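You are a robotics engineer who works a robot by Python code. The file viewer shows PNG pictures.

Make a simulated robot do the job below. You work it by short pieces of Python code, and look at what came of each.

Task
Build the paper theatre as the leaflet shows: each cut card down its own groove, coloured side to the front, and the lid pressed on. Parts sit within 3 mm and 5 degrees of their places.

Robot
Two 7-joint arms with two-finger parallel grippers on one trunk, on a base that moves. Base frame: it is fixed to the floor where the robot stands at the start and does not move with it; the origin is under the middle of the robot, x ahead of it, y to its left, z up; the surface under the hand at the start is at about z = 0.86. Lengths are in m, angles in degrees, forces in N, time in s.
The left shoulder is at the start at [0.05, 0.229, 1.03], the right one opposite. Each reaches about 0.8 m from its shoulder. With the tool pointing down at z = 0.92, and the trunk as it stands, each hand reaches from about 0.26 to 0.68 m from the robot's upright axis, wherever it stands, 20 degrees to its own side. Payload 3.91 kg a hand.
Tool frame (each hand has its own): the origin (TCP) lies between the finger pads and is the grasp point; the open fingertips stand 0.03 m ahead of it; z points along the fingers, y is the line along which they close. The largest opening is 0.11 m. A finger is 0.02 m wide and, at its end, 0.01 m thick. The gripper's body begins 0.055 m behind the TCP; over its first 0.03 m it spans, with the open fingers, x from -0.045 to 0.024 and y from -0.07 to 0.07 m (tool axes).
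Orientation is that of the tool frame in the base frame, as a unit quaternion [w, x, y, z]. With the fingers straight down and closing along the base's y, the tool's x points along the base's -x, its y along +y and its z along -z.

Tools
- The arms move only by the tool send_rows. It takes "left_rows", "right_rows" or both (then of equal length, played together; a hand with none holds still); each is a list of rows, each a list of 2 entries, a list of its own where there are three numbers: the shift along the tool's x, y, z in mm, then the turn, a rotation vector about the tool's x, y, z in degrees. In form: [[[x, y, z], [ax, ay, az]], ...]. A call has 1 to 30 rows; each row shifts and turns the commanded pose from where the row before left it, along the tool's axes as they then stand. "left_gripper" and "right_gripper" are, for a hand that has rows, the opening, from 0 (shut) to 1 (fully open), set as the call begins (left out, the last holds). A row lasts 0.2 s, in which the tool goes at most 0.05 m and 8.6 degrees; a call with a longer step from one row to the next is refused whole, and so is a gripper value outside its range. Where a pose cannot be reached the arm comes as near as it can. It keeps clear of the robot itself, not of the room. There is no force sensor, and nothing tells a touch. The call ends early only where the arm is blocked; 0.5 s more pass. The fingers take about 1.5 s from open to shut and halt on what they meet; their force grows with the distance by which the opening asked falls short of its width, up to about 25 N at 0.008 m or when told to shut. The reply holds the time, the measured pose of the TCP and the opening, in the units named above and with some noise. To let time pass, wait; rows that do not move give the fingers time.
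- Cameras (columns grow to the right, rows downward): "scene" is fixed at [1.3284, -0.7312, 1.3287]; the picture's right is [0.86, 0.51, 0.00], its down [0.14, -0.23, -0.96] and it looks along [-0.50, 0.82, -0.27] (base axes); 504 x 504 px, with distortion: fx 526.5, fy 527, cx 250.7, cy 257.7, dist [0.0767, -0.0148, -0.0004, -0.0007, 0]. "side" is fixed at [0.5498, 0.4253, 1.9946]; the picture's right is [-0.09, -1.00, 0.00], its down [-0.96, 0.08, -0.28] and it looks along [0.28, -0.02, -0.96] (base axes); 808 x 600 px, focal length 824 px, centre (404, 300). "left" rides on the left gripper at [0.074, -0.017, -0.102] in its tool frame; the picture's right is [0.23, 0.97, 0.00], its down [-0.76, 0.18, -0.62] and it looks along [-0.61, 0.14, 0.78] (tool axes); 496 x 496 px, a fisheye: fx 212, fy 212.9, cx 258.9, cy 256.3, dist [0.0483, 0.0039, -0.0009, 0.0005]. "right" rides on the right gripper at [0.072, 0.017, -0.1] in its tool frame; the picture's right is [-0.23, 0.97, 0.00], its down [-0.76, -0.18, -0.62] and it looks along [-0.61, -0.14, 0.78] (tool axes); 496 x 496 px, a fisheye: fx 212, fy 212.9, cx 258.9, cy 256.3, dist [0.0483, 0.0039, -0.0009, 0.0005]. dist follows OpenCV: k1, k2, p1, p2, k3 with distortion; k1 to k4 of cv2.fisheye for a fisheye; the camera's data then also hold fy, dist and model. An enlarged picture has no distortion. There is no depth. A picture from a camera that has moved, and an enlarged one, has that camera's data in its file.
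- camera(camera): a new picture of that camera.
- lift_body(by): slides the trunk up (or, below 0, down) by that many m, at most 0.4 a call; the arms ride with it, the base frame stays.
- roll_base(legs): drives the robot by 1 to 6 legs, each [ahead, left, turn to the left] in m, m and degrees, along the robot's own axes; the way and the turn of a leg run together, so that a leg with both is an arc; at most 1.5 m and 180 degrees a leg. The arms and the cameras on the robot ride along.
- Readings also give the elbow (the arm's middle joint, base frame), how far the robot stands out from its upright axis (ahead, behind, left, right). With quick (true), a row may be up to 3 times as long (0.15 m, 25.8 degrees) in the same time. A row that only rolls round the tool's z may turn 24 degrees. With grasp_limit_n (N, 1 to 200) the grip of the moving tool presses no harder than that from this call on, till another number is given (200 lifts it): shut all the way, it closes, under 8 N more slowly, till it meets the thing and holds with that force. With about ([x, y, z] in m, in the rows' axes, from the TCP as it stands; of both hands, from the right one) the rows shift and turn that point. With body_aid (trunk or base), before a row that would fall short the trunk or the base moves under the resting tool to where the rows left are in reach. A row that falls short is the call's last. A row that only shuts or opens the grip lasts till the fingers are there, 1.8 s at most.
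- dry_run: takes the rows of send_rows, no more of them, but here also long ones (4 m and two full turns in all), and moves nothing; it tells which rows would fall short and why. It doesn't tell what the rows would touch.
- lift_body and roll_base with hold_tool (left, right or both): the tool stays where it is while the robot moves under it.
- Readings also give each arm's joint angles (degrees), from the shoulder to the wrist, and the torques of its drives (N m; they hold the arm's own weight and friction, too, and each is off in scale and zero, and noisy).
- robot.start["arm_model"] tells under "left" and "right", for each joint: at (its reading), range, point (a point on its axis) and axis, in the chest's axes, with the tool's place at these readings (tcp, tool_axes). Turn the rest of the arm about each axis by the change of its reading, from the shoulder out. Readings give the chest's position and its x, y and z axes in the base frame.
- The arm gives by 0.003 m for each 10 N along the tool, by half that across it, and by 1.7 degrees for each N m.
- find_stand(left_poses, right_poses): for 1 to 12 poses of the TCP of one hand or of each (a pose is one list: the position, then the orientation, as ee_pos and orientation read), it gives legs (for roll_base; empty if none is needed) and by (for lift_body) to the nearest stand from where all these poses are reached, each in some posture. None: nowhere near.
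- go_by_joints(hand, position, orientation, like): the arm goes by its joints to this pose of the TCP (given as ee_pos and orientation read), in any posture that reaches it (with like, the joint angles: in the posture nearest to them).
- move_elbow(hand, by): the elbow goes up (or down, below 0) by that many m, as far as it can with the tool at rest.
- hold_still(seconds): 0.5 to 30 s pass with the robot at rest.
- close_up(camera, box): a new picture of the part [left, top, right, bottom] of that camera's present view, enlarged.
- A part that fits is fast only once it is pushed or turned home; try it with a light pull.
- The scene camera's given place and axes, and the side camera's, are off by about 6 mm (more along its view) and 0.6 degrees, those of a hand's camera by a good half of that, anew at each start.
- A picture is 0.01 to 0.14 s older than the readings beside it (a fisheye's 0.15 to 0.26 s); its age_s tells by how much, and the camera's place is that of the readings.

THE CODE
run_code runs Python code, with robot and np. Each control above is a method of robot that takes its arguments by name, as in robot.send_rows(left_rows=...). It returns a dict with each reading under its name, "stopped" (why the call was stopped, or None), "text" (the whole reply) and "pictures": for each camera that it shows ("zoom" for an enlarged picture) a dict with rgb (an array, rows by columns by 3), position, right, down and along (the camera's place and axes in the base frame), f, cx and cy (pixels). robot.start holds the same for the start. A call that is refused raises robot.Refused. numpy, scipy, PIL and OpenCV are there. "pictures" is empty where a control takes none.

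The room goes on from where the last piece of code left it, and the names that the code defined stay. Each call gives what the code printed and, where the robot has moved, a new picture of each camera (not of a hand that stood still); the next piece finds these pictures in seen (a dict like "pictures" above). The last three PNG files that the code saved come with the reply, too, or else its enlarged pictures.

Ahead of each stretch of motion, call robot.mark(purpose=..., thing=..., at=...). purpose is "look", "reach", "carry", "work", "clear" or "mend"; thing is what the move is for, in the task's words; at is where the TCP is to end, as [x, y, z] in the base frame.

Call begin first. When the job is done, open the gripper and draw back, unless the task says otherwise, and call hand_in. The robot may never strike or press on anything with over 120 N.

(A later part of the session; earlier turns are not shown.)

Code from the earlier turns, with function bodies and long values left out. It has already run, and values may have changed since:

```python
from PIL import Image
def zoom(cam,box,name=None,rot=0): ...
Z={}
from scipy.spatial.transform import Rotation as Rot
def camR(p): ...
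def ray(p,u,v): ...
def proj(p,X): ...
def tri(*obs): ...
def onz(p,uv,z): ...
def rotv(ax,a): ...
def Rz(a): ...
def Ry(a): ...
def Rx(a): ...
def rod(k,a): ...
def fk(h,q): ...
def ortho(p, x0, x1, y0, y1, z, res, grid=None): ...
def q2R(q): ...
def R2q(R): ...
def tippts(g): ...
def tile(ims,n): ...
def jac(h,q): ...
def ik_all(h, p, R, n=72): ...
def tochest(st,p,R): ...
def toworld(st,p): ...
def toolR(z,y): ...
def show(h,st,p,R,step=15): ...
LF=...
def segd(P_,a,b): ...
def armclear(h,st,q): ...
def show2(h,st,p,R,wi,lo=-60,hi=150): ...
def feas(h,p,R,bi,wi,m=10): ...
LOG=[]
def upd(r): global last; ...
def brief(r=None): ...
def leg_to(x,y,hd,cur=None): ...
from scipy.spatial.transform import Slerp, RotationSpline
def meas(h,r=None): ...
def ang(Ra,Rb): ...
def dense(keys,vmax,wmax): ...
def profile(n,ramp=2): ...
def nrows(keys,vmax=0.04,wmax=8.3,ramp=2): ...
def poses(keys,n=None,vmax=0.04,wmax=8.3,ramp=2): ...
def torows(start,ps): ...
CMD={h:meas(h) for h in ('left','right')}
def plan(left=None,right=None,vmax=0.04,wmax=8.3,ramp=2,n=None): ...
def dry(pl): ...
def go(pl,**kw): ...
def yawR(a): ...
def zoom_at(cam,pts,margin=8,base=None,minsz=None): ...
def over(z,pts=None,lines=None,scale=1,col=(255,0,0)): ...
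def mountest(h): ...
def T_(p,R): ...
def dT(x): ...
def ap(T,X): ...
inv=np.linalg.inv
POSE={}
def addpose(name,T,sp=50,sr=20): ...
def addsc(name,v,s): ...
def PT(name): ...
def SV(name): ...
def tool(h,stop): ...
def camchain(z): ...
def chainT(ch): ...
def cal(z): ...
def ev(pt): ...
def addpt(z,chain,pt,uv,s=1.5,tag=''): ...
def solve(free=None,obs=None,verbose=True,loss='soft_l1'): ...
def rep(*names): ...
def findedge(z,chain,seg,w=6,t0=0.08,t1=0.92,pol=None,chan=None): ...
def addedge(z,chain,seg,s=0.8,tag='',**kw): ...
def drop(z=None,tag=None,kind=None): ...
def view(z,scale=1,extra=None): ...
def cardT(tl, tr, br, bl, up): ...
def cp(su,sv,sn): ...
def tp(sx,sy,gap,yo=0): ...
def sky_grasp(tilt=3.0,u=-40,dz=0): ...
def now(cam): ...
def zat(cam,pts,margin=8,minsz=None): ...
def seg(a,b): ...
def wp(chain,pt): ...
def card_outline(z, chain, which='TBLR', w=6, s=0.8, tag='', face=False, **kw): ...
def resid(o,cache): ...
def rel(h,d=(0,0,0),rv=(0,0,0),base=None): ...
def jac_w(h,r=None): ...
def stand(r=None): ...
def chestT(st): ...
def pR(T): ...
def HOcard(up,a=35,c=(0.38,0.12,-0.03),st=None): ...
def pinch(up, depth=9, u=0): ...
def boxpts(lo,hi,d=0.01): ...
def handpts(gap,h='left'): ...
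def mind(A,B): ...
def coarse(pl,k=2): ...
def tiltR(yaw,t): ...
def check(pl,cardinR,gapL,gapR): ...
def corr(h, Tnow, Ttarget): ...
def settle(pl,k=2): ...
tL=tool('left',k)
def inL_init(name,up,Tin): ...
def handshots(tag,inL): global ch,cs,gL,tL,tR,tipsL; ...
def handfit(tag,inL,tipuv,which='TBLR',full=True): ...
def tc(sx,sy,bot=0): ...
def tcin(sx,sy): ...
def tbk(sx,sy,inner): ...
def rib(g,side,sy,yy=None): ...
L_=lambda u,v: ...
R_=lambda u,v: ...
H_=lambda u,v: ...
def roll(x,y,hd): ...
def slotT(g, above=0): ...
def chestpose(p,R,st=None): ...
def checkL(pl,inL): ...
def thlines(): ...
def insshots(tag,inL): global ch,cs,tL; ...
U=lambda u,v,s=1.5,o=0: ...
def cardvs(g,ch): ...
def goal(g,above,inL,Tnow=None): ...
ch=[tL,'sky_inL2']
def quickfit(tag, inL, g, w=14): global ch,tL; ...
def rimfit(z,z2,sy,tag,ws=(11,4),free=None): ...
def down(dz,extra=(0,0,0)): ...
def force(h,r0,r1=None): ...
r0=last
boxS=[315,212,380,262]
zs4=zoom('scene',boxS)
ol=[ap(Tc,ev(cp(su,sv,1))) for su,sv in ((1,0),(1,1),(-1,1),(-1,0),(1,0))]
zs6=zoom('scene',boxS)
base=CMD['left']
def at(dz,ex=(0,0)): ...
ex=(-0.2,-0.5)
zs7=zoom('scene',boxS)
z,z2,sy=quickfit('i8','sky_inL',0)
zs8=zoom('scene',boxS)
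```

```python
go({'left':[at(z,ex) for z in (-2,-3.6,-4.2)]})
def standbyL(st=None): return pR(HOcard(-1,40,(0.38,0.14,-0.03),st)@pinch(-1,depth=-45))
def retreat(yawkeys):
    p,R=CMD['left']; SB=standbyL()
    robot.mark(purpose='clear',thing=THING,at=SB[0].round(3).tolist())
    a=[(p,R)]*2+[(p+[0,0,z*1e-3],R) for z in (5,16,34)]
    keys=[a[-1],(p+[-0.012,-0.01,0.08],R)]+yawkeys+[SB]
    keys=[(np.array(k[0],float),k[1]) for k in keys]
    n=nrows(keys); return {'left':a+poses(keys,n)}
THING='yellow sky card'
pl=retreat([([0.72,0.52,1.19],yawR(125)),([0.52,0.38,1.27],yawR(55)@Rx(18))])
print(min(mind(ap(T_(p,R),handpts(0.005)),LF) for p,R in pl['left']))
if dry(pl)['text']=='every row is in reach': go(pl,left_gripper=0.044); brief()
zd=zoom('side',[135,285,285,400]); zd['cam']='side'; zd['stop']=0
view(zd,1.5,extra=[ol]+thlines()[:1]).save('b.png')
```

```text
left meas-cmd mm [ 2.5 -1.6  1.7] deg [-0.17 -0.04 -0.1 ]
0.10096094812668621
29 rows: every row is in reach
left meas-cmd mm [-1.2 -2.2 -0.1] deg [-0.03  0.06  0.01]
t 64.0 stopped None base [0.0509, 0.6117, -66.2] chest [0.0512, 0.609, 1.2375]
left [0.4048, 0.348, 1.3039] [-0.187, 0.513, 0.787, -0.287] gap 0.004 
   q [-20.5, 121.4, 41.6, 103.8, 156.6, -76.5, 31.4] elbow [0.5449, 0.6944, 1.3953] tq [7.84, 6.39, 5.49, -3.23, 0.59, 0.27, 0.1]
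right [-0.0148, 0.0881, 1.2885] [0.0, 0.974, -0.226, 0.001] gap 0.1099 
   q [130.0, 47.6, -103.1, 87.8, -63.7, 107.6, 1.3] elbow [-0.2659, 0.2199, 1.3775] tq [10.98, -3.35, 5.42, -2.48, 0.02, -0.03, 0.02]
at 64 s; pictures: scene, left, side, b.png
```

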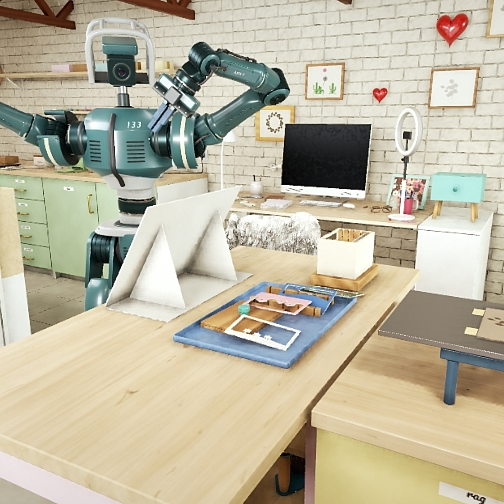

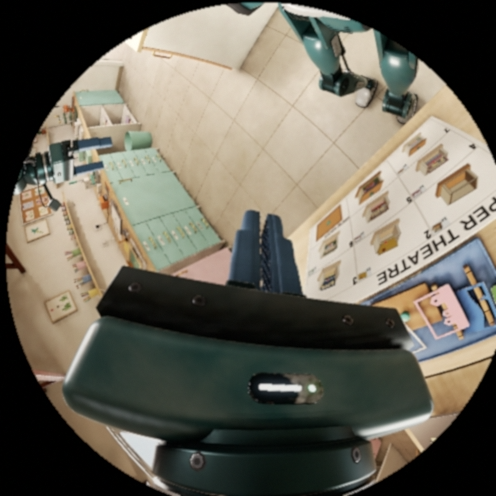

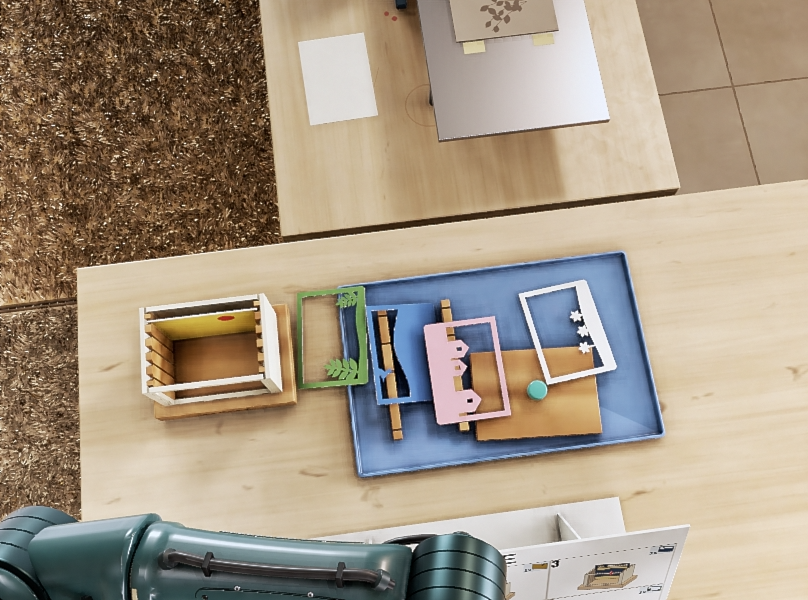

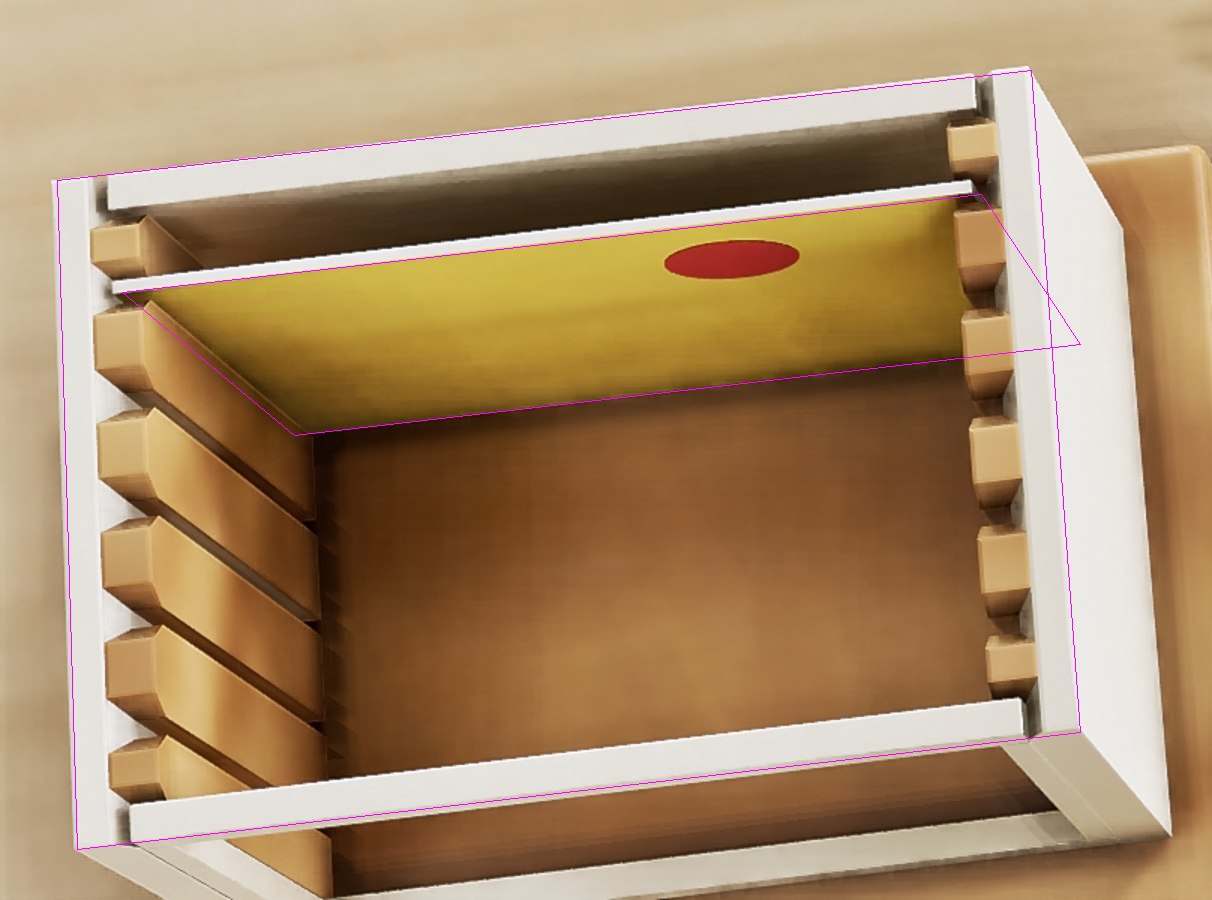

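```python
def fixz(cam,box):
    z=zoom(cam,box); z['cam']=cam; z['stop']=len(LOG)-1; return z
Z['b_sd']=fixz('side',[345,290,445,415]); Z['b_sc']=fixz('scene',[275,275,345,325]); Z['g_sd']=fixz('side',[285,278,385,395]); Z['g_sc']=fixz('scene',[300,270,370,320])
card_outline(Z['b_sd'],['blue'],'TLR',tag='blue sd ',face=True,w=6); card_outline(Z['b_sc'],['blue'],'TLR',tag='blue sc ',face=True,w=5)
card_outline(Z['g_sd'],['green'],tag='green sd ',face=True,w=6)
solve(free=['blue','green']); rep('blue','green')
for nm in('blue','green','pink'): print(nm,[wp([nm],cp(su,sv,1)).round(4).tolist() for su,sv in((-1,0),(1,0),(1,1),(-1,1))])
def cardgrid(nm,us,vs,n=1):
    T=PT(nm) if isinstance(nm,str) else nm
    return [ap(T,np.array([[u,vs[0],n],[u,vs[-1],n]])*1e-3) for u in us]+[ap(T,np.array([[us[0],v,n],[us[-1],v,n]])*1e-3) for v in vs]
view(Z['b_sd'],1.8,extra=cardgrid('blue',range(-60,61,20),range(0,-51,-10))).crop((250,0,1200,1080)).save('a.png'); view(Z['b_sc'],2).save('b.png')
```

```text
rms 0.82 n 23
blue x [-0.64  5.11  5.95  0.46  0.76  0.37] sd [0.14 0.14 0.2  0.32 0.16 0.1 ] pos [0.7988 0.4528 0.8925]
green x [-1.65  0.26  9.38  1.12  0.65  0.78] sd [0.17 0.21 0.49 0.4  0.27 0.11] pos [0.8354 0.5553 0.8617]
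blue [[0.7293, 0.4493, 0.8934], [0.8683, 0.4558, 0.8932], [0.8728, 0.3598, 0.8648], [0.7337, 0.3533, 0.865]]
green [[0.7659, 0.558, 0.8611], [0.905, 0.5531, 0.864], [0.9011, 0.4548, 0.8831], [0.762, 0.4597, 0.8803]]
pink [[0.8406, 0.2771, 0.8841], [0.7015, 0.2705, 0.8848], [0.6969, 0.3706, 0.8857], [0.8359, 0.3771, 0.8849]]
at 64 s; pictures: a.png, b.png
```

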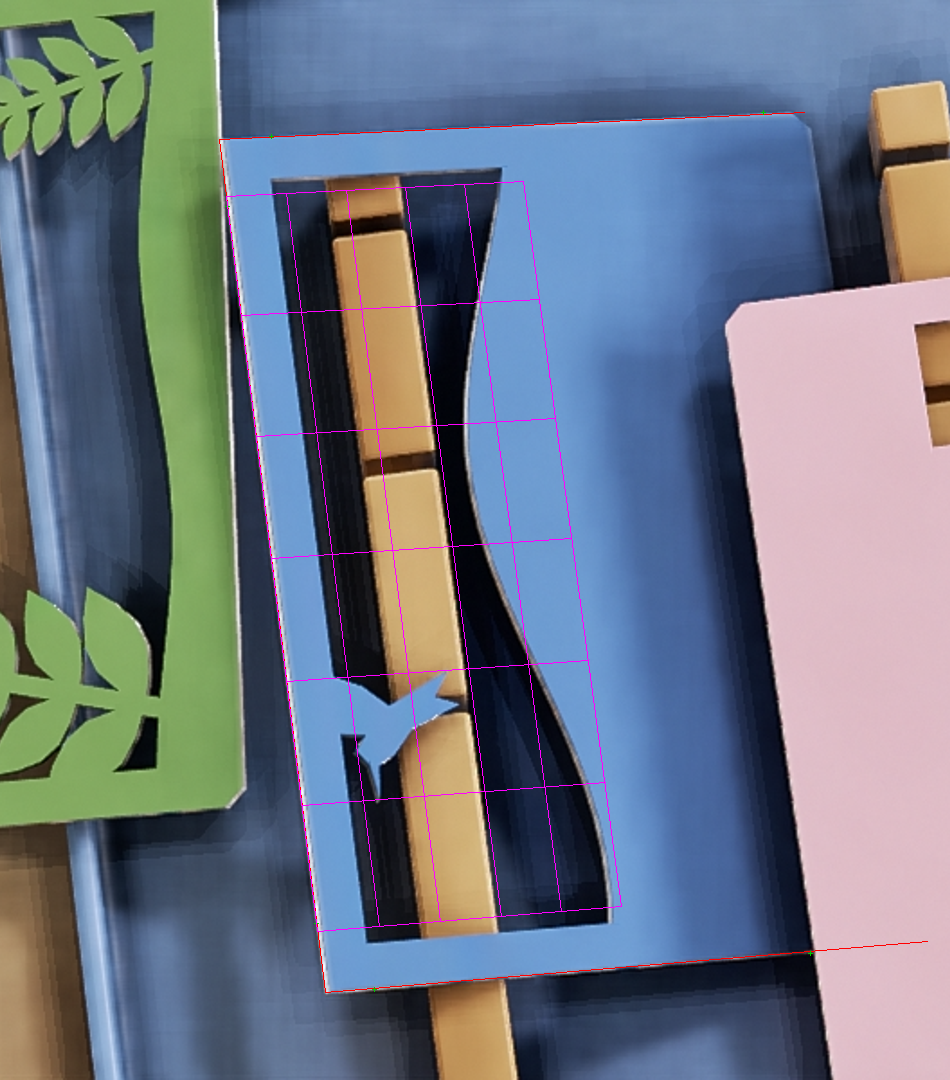

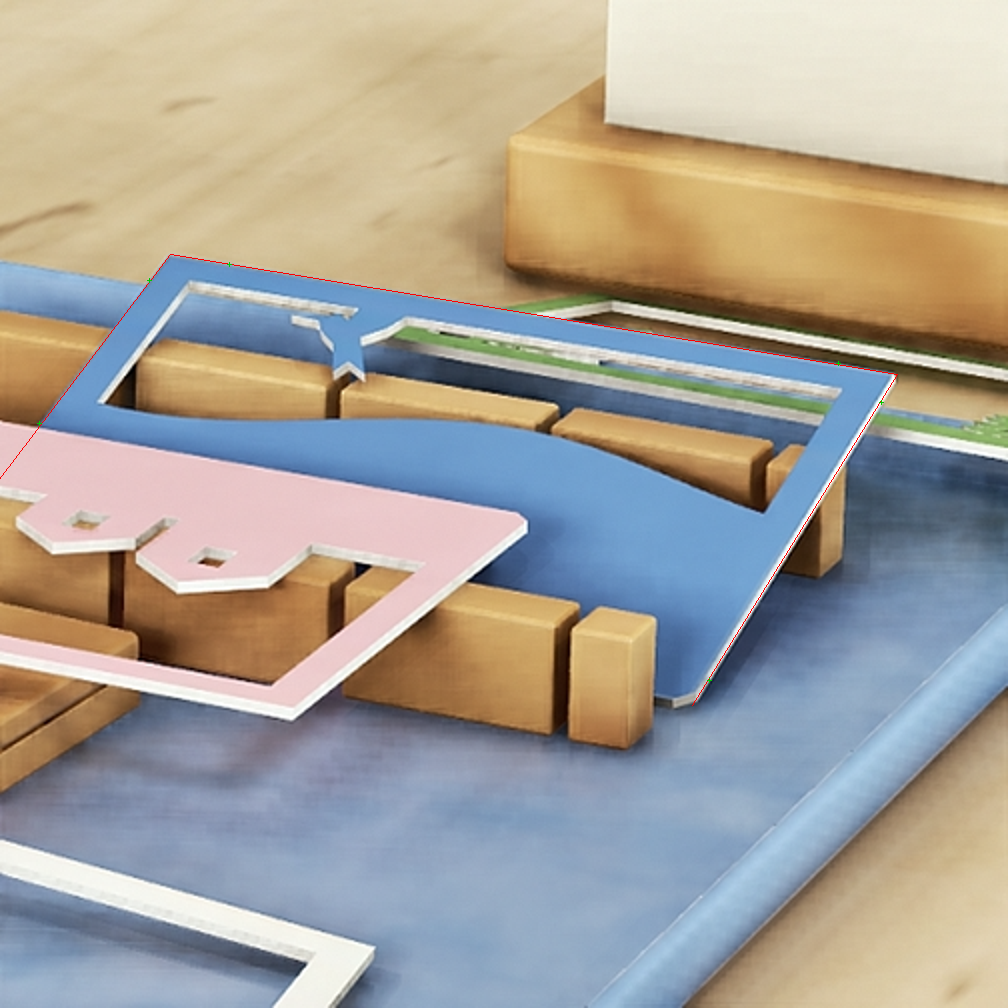

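```python
def bargrasp(nm,u,vc,tilt,tipz,up=1,ysign=-1):
    # tool over a bar of the card; 'tilt' is the lean toward the card's normal; the tips' middle ends at height tipz
    T=PT(nm); uu=T[:3,0]; zc=-up*T[:3,2]; zv=np.array([0,0,-1.]); zv=zv-uu*(zv@uu); zv/=np.linalg.norm(zv)
    full=np.degrees(np.arccos(np.clip(zc@zv,-1,1))); z=Slerp([0,1],Rot.from_matrix([np.eye(3),Rot.align_vectors([zc],[zv])[0].as_matrix()]))(min(1,tilt/max(full,1e-6))).as_matrix()@zv
    R=toolR(z,ysign*T[:3,1]); c=ap(T,np.array([u,vc,0])*1e-3)
    tip=c+z*(tipz-c[2])/z[2]; return tip-0.03*z,R
G=bargrasp('blue',40,-4,10,0.887); print(G)
THING='blue hill card'
robot.mark(purpose='reach',thing=THING,at=G[0].round(3).tolist())
roll(0.06,0.53,58)
for h in CMD: CMD[h]=meas(h)
st=stand(); show2('right',st,*G,1,30,120)
```

```text
(array([0.8392, 0.4464, 0.9165]), array([[ 0.9989,  0.0457, -0.0092],
       [ 0.0466, -0.9837,  0.1734],
       [-0.0011, -0.1736, -0.9848]]))
left meas-cmd [-0.4 -3.1 -0.1] [-0.01  0.01 -0.17]
right meas-cmd [-2.2 -5.  -0.1] [ 0.16  0.02 -0.18]
t 70.0 stopped None base [0.0645, 0.5293, 62.2] chest [0.0618, 0.5288, 1.2385]
left [0.0485, 0.9669, 1.3039] [0.176, -0.484, 0.805, -0.293] gap 0.004 
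   q [-20.4, 121.3, 41.6, 103.8, 156.6, -76.5, 31.5] elbow [-0.3063, 0.8681, 1.3928] tq [7.23, 7.19, 5.52, -3.3, 0.57, 0.33, 0.07]
right [0.5143, 0.798, 1.2884] [-0.001, 0.629, 0.777, 0.001] gap 0.1099 
   q [130.0, 47.6, -103.1, 87.8, -63.7, 107.6, 1.3] elbow [0.5626, 0.5184, 1.3758] tq [10.85, -3.12, 5.47, -2.54, -0.01, -0.03, 0.03]
   30 1 [-55. 103.  -5.  49. -24.  55.  -0.] 11 0.071
   60 0 [ 59.  88. -92.  49. -57.  63.  11.] 47 0.04
   90 0 [-10.  77.   5.  49. -86.  75.  15.] 40 -0.01
   120 0 [  -1.   66.   24.   49. -113.   87.   13.] 28 -0.058
at 70 s; pictures: scene, right, left, side
```

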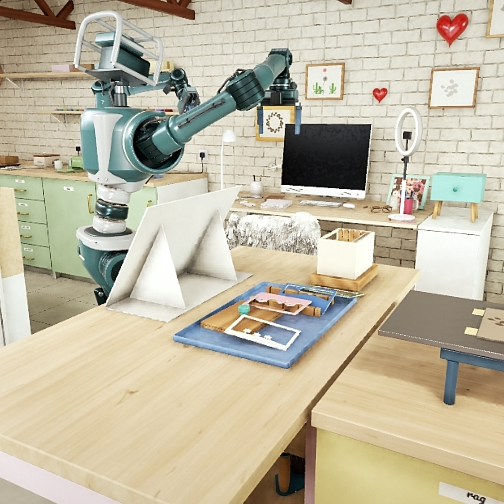

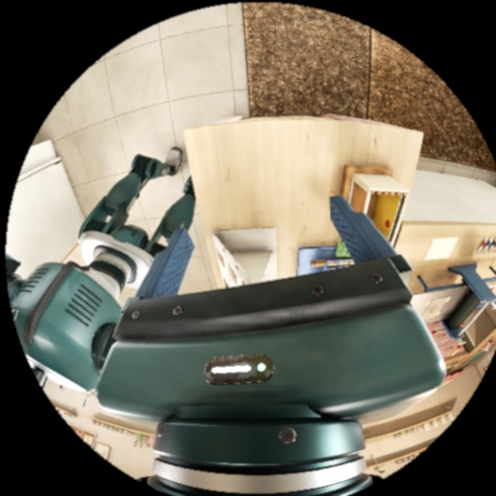

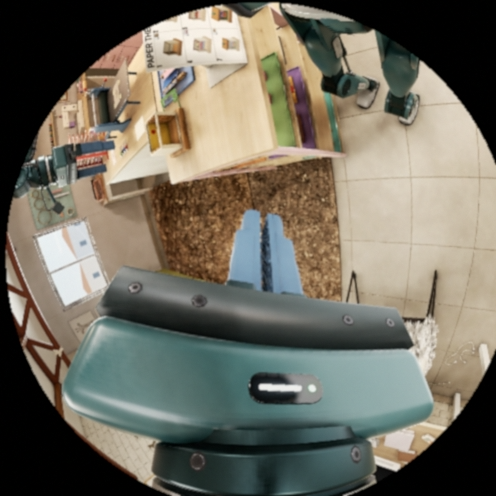

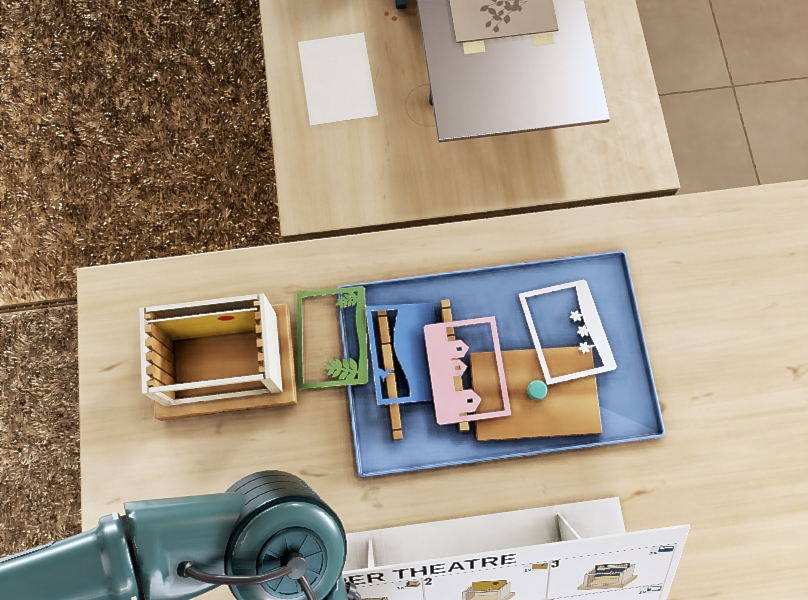

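```python
hov=rel('right',(0,0,-70),base=G)
pl=settle(plan(right=[([0.70,0.66,1.20],yawR(-35)),([0.815,0.47,1.07],toolR(G[1][:,2],Rz(8)@G[1][:,1])),hov]))
TH=ap(PT('th'),boxpts([-.055,-.08,-.1],[.055,.08,0]))
print(min(mind(ap(T_(p,R),handpts(0.02,'right')),np.vstack([LF,TH])) for p,R in pl['right']))
if dry(pl)['text']=='every row is in reach': go(pl,right_gripper=0.16); brief()
def elb(): print('arm to leaflet',round(armclear('right',stand(),np.array(last['right_joint angles'])),3))
elb()
```

```text
0.0975069201128332
20 rows: every row is in reach
right meas-cmd mm [-1.8 -2.1 -0.7] deg [-0.13 -0.07 -0.03]
t 74.4 stopped None base [0.0646, 0.5292, 62.2] chest [0.0621, 0.5288, 1.2387]
left [0.0487, 0.967, 1.3039] [0.176, -0.484, 0.805, -0.293] gap 0.004 
   q [-20.4, 121.3, 41.6, 103.8, 156.6, -76.5, 31.5] elbow [-0.3063, 0.8681, 1.3928] tq [7.3, 7.08, 5.61, -3.17, 0.56, 0.36, 0.07]
right [0.838, 0.4321, 0.9848] [-0.086, 0.996, 0.023, -0.002] gap 0.0436 
   q [123.1, 97.4, -129.8, 55.5, -79.8, 79.0, 17.4] elbow [0.5587, 0.3079, 1.2134] tq [3.44, -9.0, 5.02, -0.46, 0.25, -0.11, -0.02]
arm to leaflet 0.031
at 74 s; pictures: scene, right, side
```

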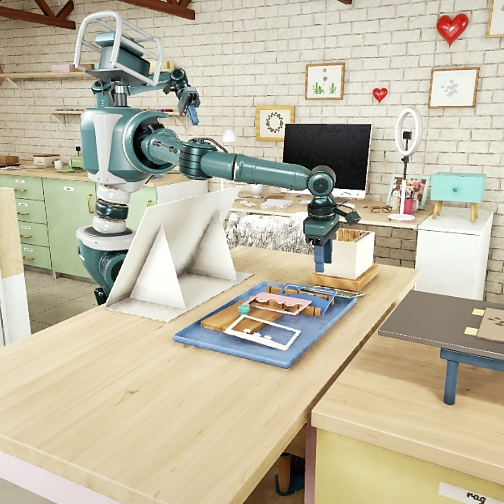

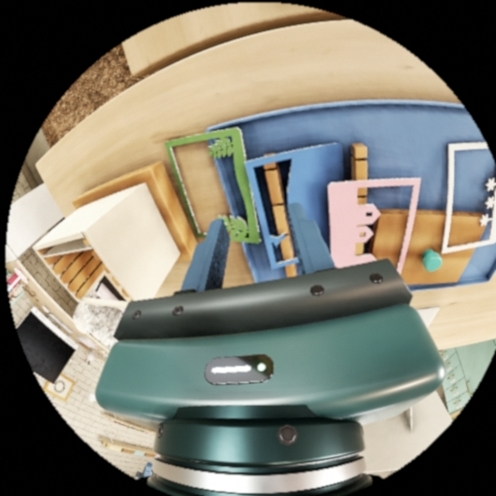

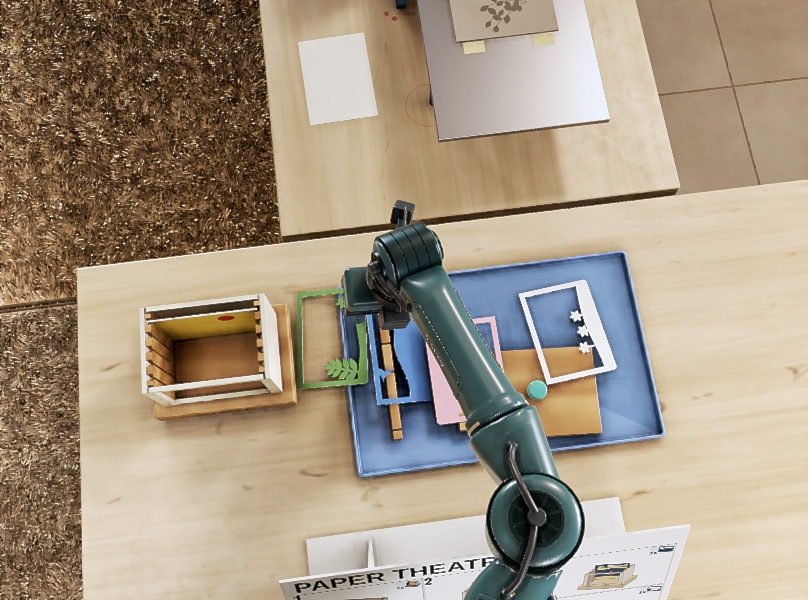

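```python
st=stand()
for nm,pose in (('hover',CMD['right']),('grasp',G)):
    print(nm); pc,Rc=tochest(st,*pose)
    for sw,bi,w_,q,mar,el in ik_all('right',pc,Rc,36):
        if w_==1 and 20<=sw<=100: print('  ',int(sw),bi,q.round(0),round(mar),toworld(st,el).round(3),round(armclear('right',st,q),3))
```

```text
hover
   20 0 [148.  68. 145.  54. -12.  58.  -5.] 2 [0.579 0.39  1.318] 0.114
   20 1 [-32. 112. -35.  54. -12.  58.  -5.] 34 [0.579 0.39  1.318] 0.114
   30 0 [156.  72. 147.  54. -23.  59.   0.] 0 [0.575 0.372 1.309] 0.109
   30 1 [-24. 108. -33.  54. -23.  59.   0.] 39 [0.575 0.372 1.309] 0.109
   40 1 [-16. 104. -33.  54. -35.  62.   5.] 43 [0.572 0.355 1.297] 0.101
   50 1 [ -4. 100. -36.  54. -45.  65.   9.] 47 [0.568 0.34  1.282] 0.09
   60 1 [ 16.  97. -46.  54. -55.  68.  12.] 47 [0.565 0.328 1.265] 0.076
   70 1 [ 55.  95. -76.  54. -65.  72.  15.] 43 [0.562 0.32  1.246] 0.06
   80 1 [ 107.   95. -119.   54.  -74.   76.   16.] 28 [0.559 0.314 1.226] 0.042
   90 0 [-43.  82.  40.  54. -84.  81.  17.] 23 [0.556 0.313 1.205] 0.022
   90 1 [ 137.   98. -140.   54.  -84.   81.   17.] 7 [0.556 0.313 1.205] 0.022
   100 0 [-28.  78.  34.  54. -92.  86.  17.] 29 [0.554 0.315 1.184] 0.002
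   100 1 [ 152.  102. -146.   54.  -92.   86.   17.] 1 [0.554 0.315 1.184] 0.002
grasp
   20 1 [-57. 107. -12.  49. -12.  54.  -5.] 9 [0.59  0.4   1.269] 0.077
   30 1 [-55. 103.  -5.  49. -24.  55.  -0.] 11 [0.587 0.383 1.261] 0.072
   40 1 [-54.  99.   3.  49. -36.  57.   4.] 12 [0.583 0.368 1.251] 0.064
   50 1 [-61.  95.  19.  49. -47.  60.   8.] 5 [0.578 0.355 1.238] 0.053
   60 0 [ 59.  88. -91.  49. -57.  63.  11.] 47 [0.573 0.345 1.223] 0.04
   70 0 [ -4.  85. -20.  49. -67.  67.  13.] 47 [0.569 0.337 1.206] 0.024
   80 0 [-11.  81.  -4.  49. -77.  71.  14.] 44 [0.564 0.333 1.188] 0.008
   90 0 [-11.  77.   5.  49. -86.  75.  15.] 40 [0.559 0.331 1.17 ] -0.01
   100 0 [ -8.  73.  12.  49. -95.  79.  15.] 36 [0.555 0.334 1.152] -0.028
at 74 s; pictures: none, as the robot has not moved
```

```python
r=upd(robot.move_elbow(hand='right',by=0.085)); brief(); elb(); print((meas('right')[0]-CMD['right'][0])*1e3)
```

```text
t 79.8 stopped None base [0.0646, 0.5292, 62.2] chest [0.0626, 0.5288, 1.2371]
left [0.0486, 0.9669, 1.3041] [0.176, -0.484, 0.805, -0.293] gap 0.004 
   q [-20.0, 121.6, 41.2, 103.6, 157.0, -76.6, 31.3] elbow [-0.3072, 0.8644, 1.3955] tq [7.43, 7.19, 5.24, -3.12, 0.51, 0.37, 0.07]
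right [0.8386, 0.4322, 0.9844] [-0.087, 0.996, 0.022, -0.002] gap 0.0191 
   q [-15.1, 105.4, -35.2, 55.6, -32.6, 60.5, 4.4] elbow [0.5701, 0.3556, 1.2986] tq [4.94, 15.9, 3.35, -3.92, 0.11, -0.03, 0.03]
arm to leaflet 0.104
[-1.2085 -2.0197 -1.0807]
at 80 s; pictures: scene, right, side
```

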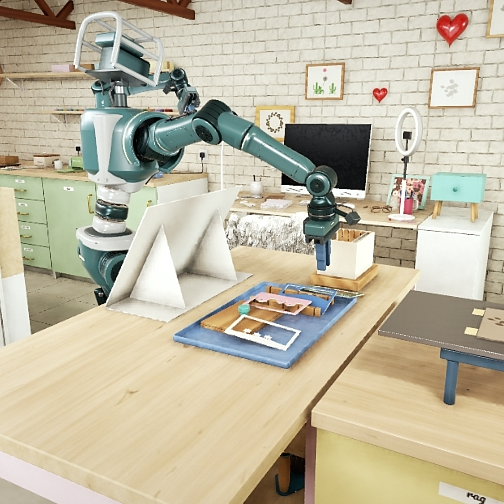

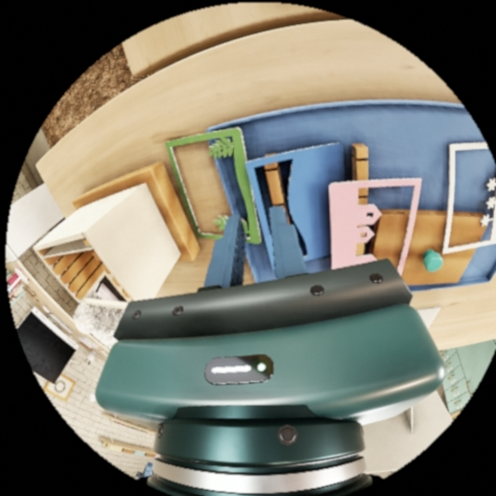

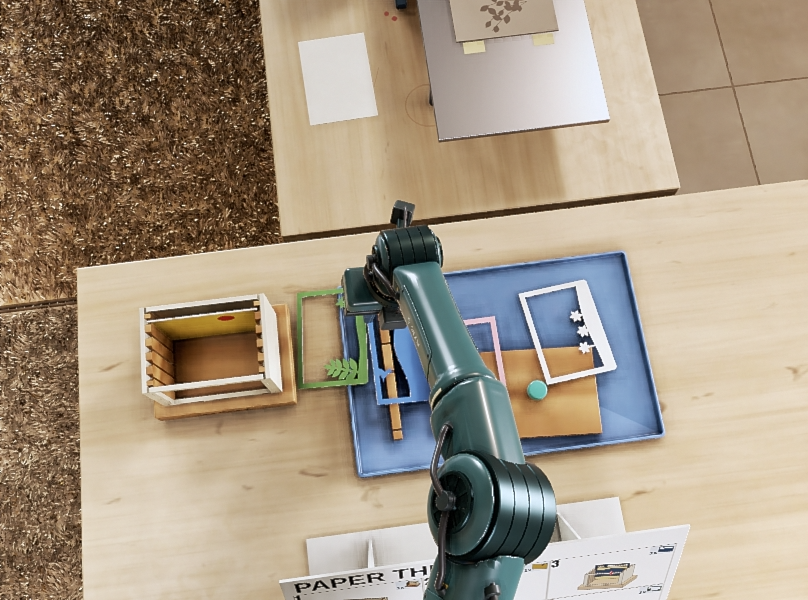

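```python
def corners(ch,sn=1): return [wp(ch,cp(su,sv,sn)) for su,sv in ((1,0),(1,1),(-1,1),(-1,0))]
k=len(LOG)-1; tR=tool('right',k); POSE[tR]['s'][:3]=1.3
zb=Z['rb1']=zat('right',corners(['blue']),6); zg=Z['rg1']=zat('right',corners(['green']),6); zp=Z['rp1']=zat('right',corners(['pink']),6)
for w in (10,4):
    drop(tag='rb1'); 
    addedge(zb,['blue'],seg(cp(1,0,1),cp(-1,0,1)),w=w,t0=0.05,t1=0.9,tag='rb1 T'); addedge(zb,['blue'],seg(cp(1,0,1),cp(1,1,1)),w=w,tag='rb1 R')
    addedge(zb,['blue'],seg(cp(1,1,1),cp(-1,1,1)),w=w,t0=0.04,t1=0.2,tag='rb1 B')
    card_outline(zg,['green'],'TBR',face=True,w=w,tag='rb1 g'); card_outline(zp,['pink'],'TBL',face=True,w=w,tag='rb1 p')
    solve(free=[tR,'blue','green','pink'],verbose=(w==4))
rep(tR,'blue','green','pink')
tile([view(zb,1.3),view(zg,1.3),view(zp,1.3)],3).save('a.png')
```

```text
rms 0.8 n 56
right@27 x [-1.58 -1.02 -0.15  0.02 -0.06 -0.09] sd [0.24 0.27 0.34 0.1  0.11 0.07] pos [0.837  0.4331 0.9847]
blue x [-0.6   4.99  5.94  0.31  0.75  0.35] sd [0.12 0.14 0.21 0.27 0.16 0.09] pos [0.7988 0.4527 0.8924]
green x [-1.72  0.15  9.84  1.42  0.81  0.77] sd [0.15 0.2  0.45 0.29 0.24 0.09] pos [0.8353 0.5553 0.8621]
pink x [ 0.32 -2.73  4.38 -1.13 -0.28  0.24] sd [0.15 0.14 0.35 0.27 0.19 0.09] pos [0.771  0.274  0.8838]
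at 80 s; pictures: a.png
```

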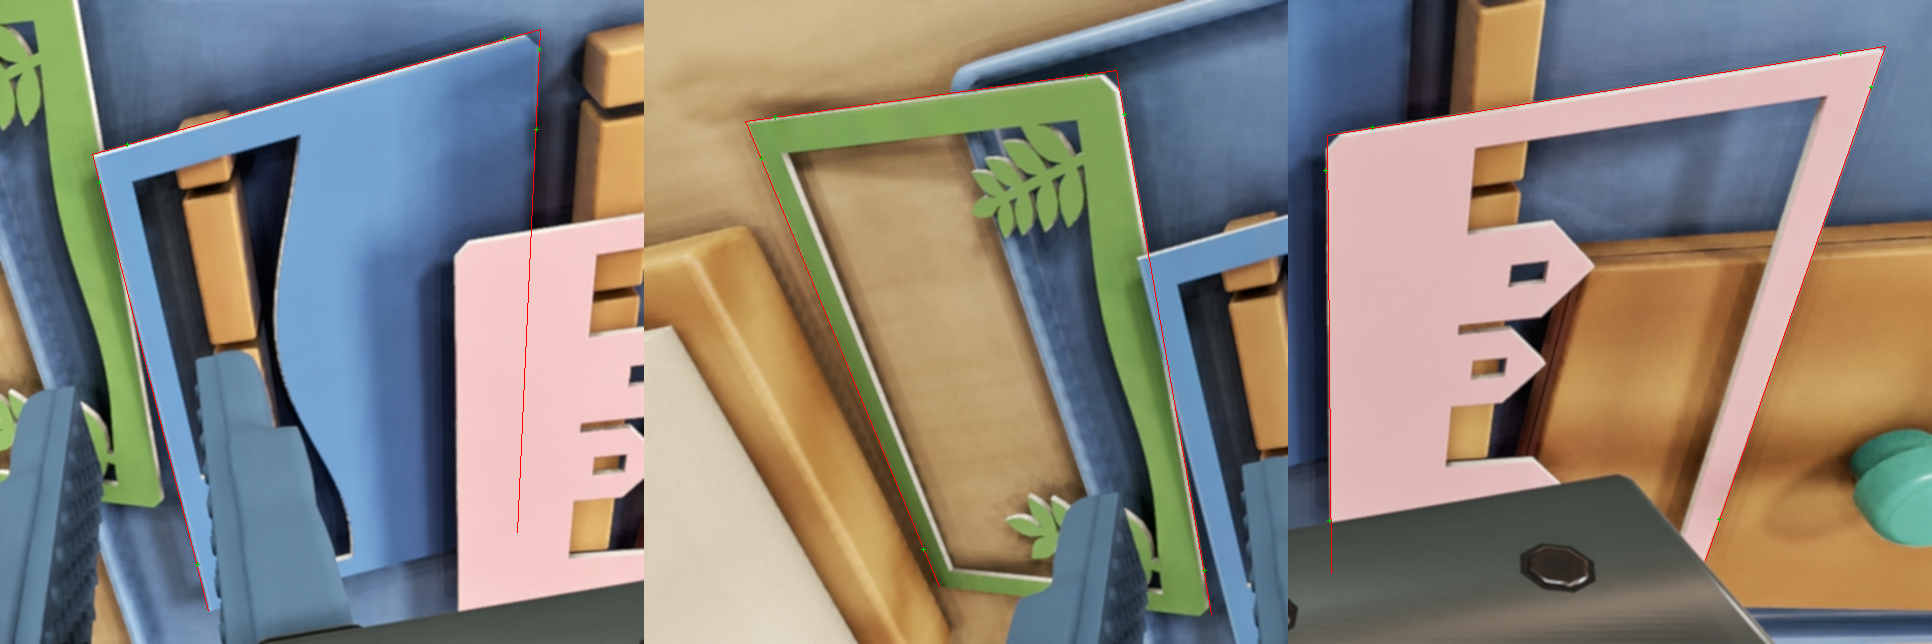

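```python
G=bargrasp('blue',40,-4,10,0.8873); tgt=corr('right',PT(tR),T_(*G))
pl={'right':[rel('right',(0,0,-d),base=tgt) for d in (62,47,30,16,7,2,0,0,0)]}
r0=last
if dry(pl)['text']=='every row is in reach': go(pl); brief(); elb()
k=len(LOG)-1; tR=tool('right',k); POSE[tR]['s'][:3]=1.5; gR=last['right_finger_gap']*1e3
tips=[wp([tR],tp(sx,sy,gR)) for sy in(1,-1) for sx in(1,-1)]
zb=Z['rb2']=zat('right',corners(['blue'])[:2]+tips,6); zs=Z['sb2']=zat('scene',tips,minsz=50)
for w in (12,4):
    drop(tag='rb2'); 
    addedge(zb,['blue'],seg(cp(1,0,1),cp(-1,0,1)),w=w,t0=0.02,t1=0.15,tag='rb2 T'); addedge(zb,['blue'],seg(cp(1,0,1),cp(1,1,1)),w=w,tag='rb2 R',chan=[0,1,0])
    addedge(zb,['blue'],seg(cp(1,1,1),cp(-1,1,1)),w=w,t0=0.04,t1=0.2,tag='rb2 B')
    solve(free=[tR],verbose=(w==4))
print('bar corners in tool',(ap(inv(PT(tR))@PT('blue'),np.array([[40,0,1],[40,0,-1],[40,-8,1],[40,-8,-1]])*1e-3)*1e3).round(1))
tips=[wp([tR],tp(sx,sy,gR)) for sy in(1,-1) for sx in(1,-1)]
tile([view(zb,1.5),view(zs,1.5,extra=[tips[:2],tips[2:]])],2).save('a.png')
```

```text
9 rows: every row is in reach
right meas-cmd mm [-0.7 -0.2  0.3] deg [ 0.11 -0.18 -0.17]
t 81.7 stopped None base [0.0646, 0.5292, 62.2] chest [0.0626, 0.5289, 1.2371]
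left [0.0487, 0.9669, 1.3039] [0.176, -0.484, 0.805, -0.293] gap 0.004 
   q [-20.0, 121.6, 41.2, 103.6, 157.0, -76.6, 31.3] elbow [-0.3072, 0.8644, 1.3955] tq [7.44, 7.07, 5.25, -3.26, 0.57, 0.38, 0.03]
right [0.8413, 0.4471, 0.9179] [-0.088, 0.996, 0.022, -0.001] gap 0.0184 
   q [-53.3, 97.9, 5.2, 49.3, -38.8, 57.7, 5.6] elbow [0.5813, 0.3627, 1.247] tq [5.56, 9.6, 3.11, -3.28, 0.08, -0.05, 0.02]
arm to leaflet 0.061
rms 0.09 n 3
bar corners in tool [[-0.6 -1.6 25.4]
 [-0.6 -1.8 27.4]
 [-0.6  6.3 26.3]
 [-0.6  6.1 28.3]]
at 82 s; pictures: scene, right, side, a.png
```

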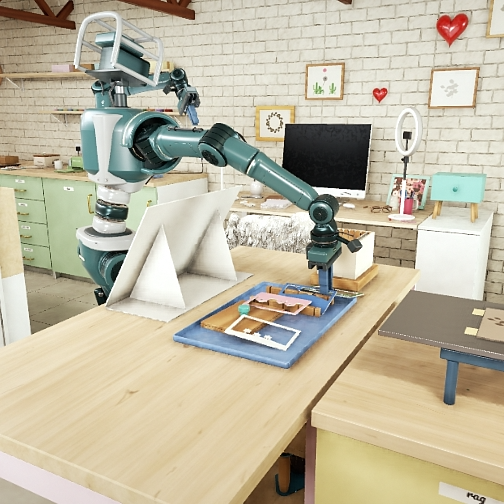

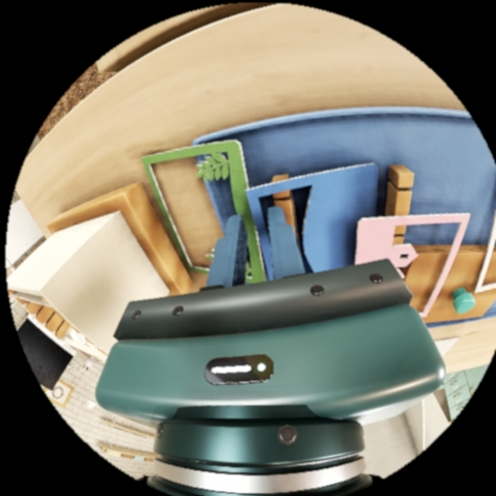

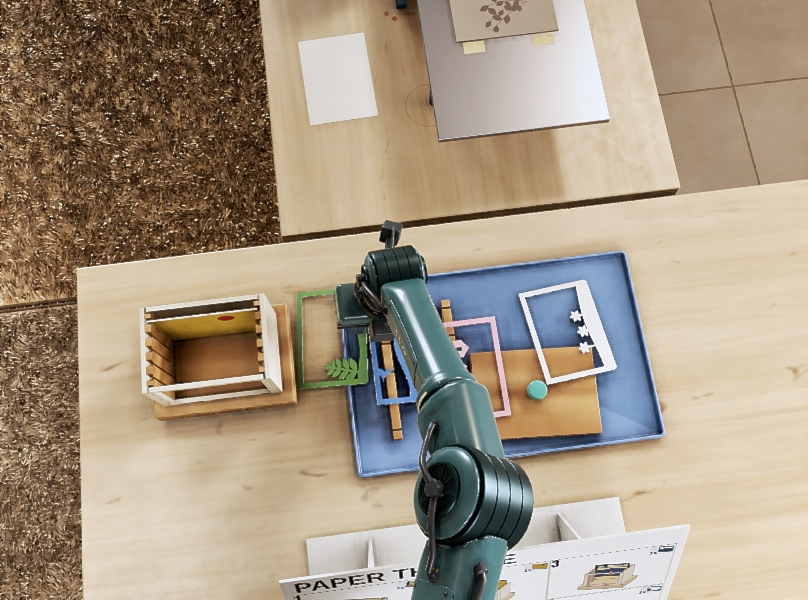

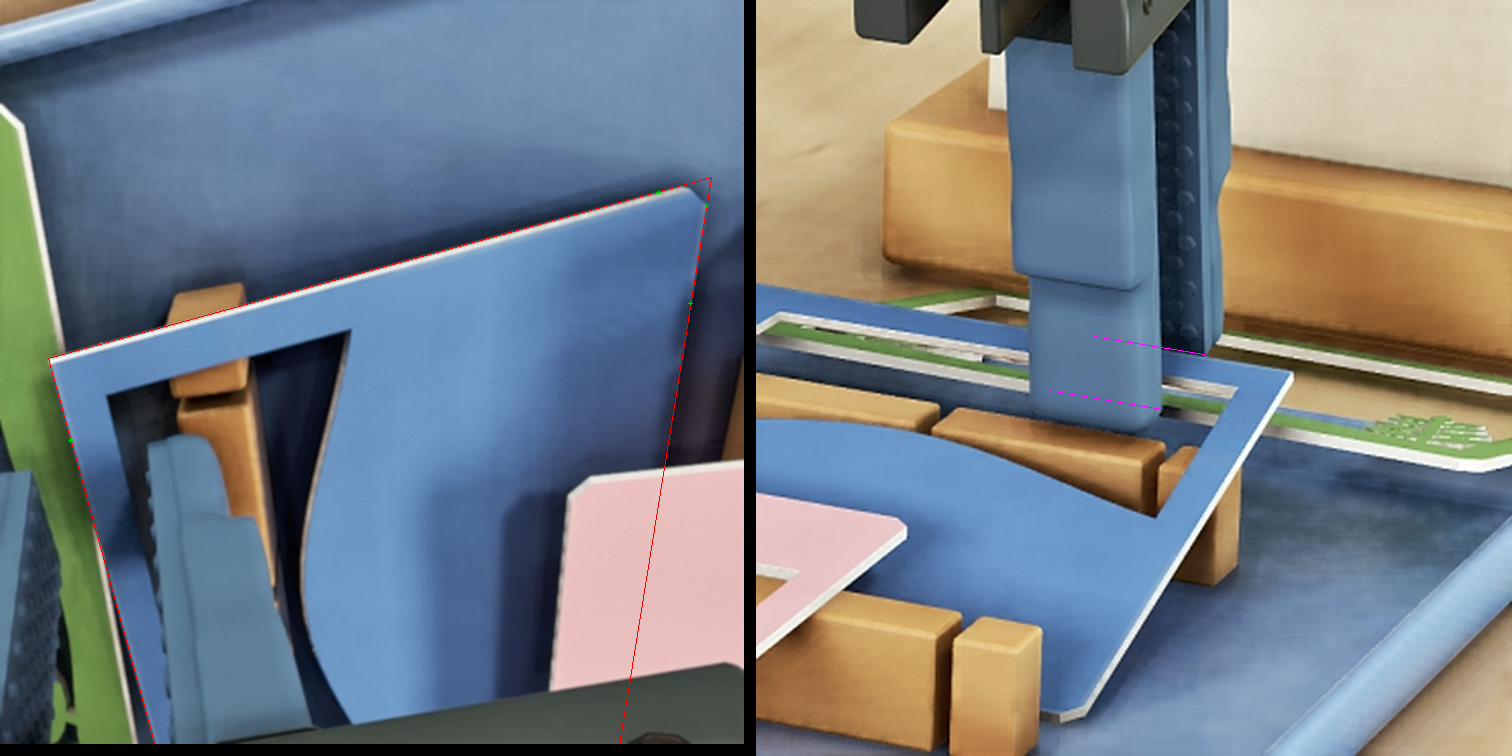

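```python
go({'right':[CMD['right']]},right_gripper=0.0,grasp_limit_n=7.5); brief()
zs=zat('scene',tips,minsz=50); zb=zat('right',corners(['blue'])[:2]+tips,6)
ol=corners(['blue']); ol=ol+ol[:1]
tile([view(zb,1.5,extra=[ol]),view(zs,1.5,extra=[ol])],2).save('a.png')
```

```text
right meas-cmd mm [-0.8 -0.2  0.1] deg [-0.   -0.07 -0.16]
t 82.9 stopped None base [0.0646, 0.5292, 62.2] chest [0.0627, 0.5289, 1.2371]
left [0.0487, 0.967, 1.3039] [0.175, -0.484, 0.805, -0.294] gap 0.004 
   q [-20.0, 121.6, 41.2, 103.6, 157.0, -76.6, 31.3] elbow [-0.3072, 0.8644, 1.3955] tq [7.47, 7.16, 5.62, -3.53, 0.58, 0.32, 0.07]
right [0.8412, 0.4471, 0.9177] [-0.087, 0.996, 0.022, -0.002] gap 0.0064 
   q [-53.2, 97.9, 5.1, 49.4, -38.8, 57.7, 5.6] elbow [0.5813, 0.3627, 1.247] tq [5.53, 9.83, 3.32, -3.45, 0.15, -0.05, 0.04]
at 83 s; pictures: scene, right, side, a.png
```

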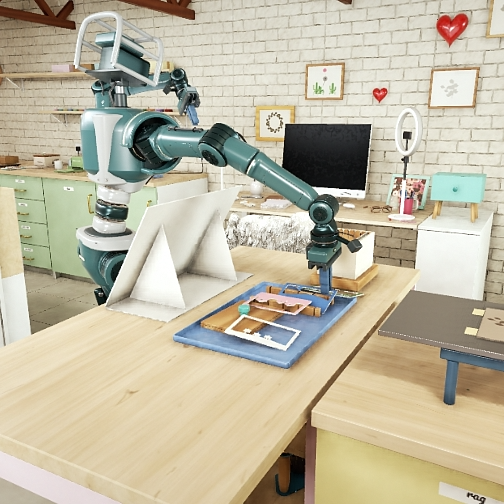

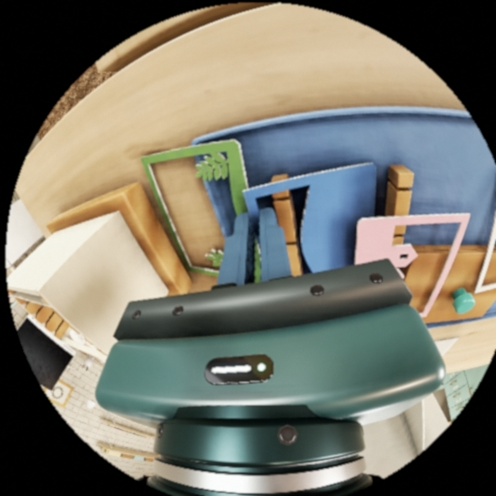

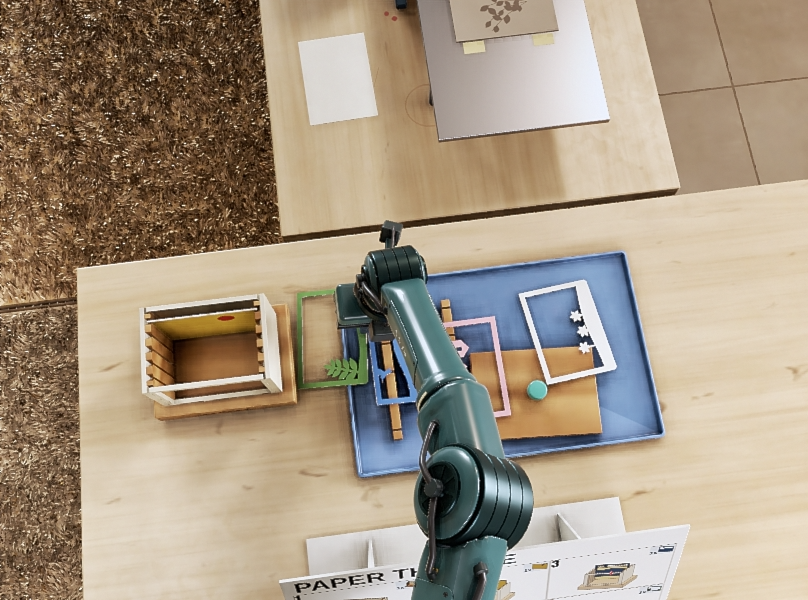

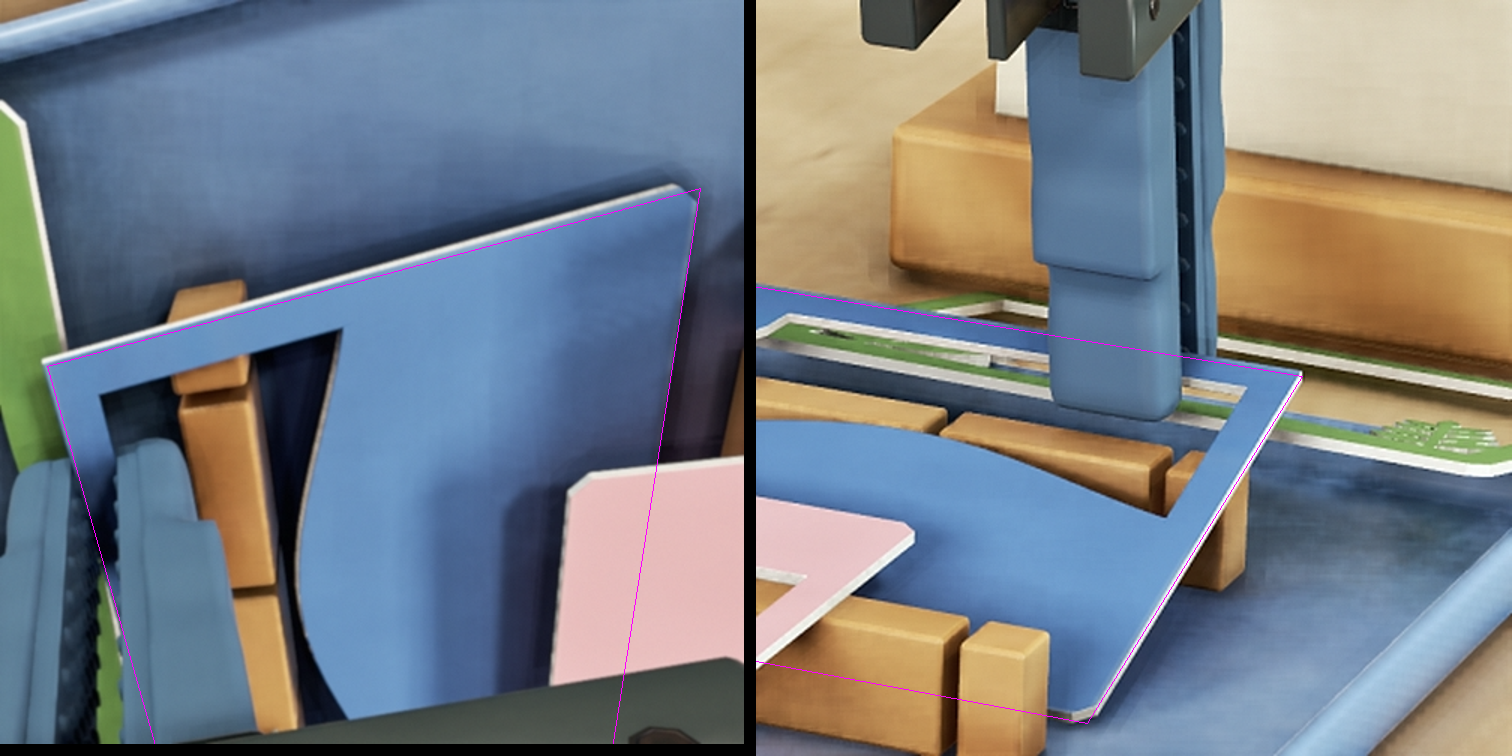

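```python
Tin=inv(PT(tR))@PT('blue'); Tin[1,3]-=2.2
p,R=CMD['right']; v=PT('blue')[:3,1]; up=np.array([0,0,1.])
robot.mark(purpose='carry',thing=THING,at=(p+0.036*v+0.07*up).round(3).tolist())
pl={'right':[(p+a*1e-3*v+b*1e-3*up,R) for a,b in ((1,2),(7,3.5),(17,4),(27,5),(34,11),(37,24),(37,41),(37,56),(37,65),(37,68),(37,68),(37,68))]}
if dry(pl)['text']=='every row is in reach': go(pl); brief(); elb()
addpose('blue_inR',Tin,[1.5,1.5,1.5],[4,2,1])
def inRshots(tag,inR,sn):
    global tR,ch
    k=len(LOG)-1; tR=tool('right',k); ch=[tR,inR]; cs=corners(ch,sn)
    Z[tag+'r']=zat('right',cs,8); Z[tag+'s']=zat('scene',cs,8)
    tile([view(Z[tag+'r'],1.5,extra=[cs+cs[:1]]),view(Z[tag+'s'],1.5,extra=[cs+cs[:1]])],2).save('a.png')
inRshots('b3','blue_inR',1)
```

```text
12 rows: every row is in reach
right meas-cmd mm [-1.2 -0.1  0.7] deg [-0.   -0.07 -0.16]
t 85.4 stopped None base [0.0646, 0.5292, 62.2] chest [0.0627, 0.5289, 1.2371]
left [0.0487, 0.967, 1.3039] [0.175, -0.484, 0.805, -0.294] gap 0.004 
   q [-20.0, 121.6, 41.2, 103.6, 157.0, -76.6, 31.3] elbow [-0.3072, 0.8644, 1.3955] tq [7.46, 7.02, 5.38, -3.21, 0.53, 0.33, 0.03]
right [0.8392, 0.4826, 0.9967] [-0.087, 0.996, 0.022, -0.002] gap 0.0064 
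   q [-20.6, 103.3, -17.7, 56.9, -45.3, 63.7, 15.0] elbow [0.5755, 0.361, 1.2935] tq [5.08, 15.09, 4.43, -3.68, 0.15, -0.06, 0.0]
arm to leaflet 0.096
Traceback (most recent call last):
  File "code68", line 11, in inRshots
    Z[tag+'r']=zat('right',cs,8); Z[tag+'s']=zat('scene',cs,8)
               ~~~^^^^^^^^^^^^^^
  File "code26", line 5, in zat
    return zoom_at(cam,pts,margin,cal(now(cam)),minsz)
  File "code23", line 9, in zoom_at
    z=zoom(cam,box); z['cam']=cam; z['stop']=len(LOG)-1
  File "code3", line 3, in zoom
    r=robot.close_up(camera=cam,box=box); p=r['pictures']['zoom']
Refused: -35.34086447174104 is not a number from 0 to 496
at 85 s; pictures: scene, right, side
```

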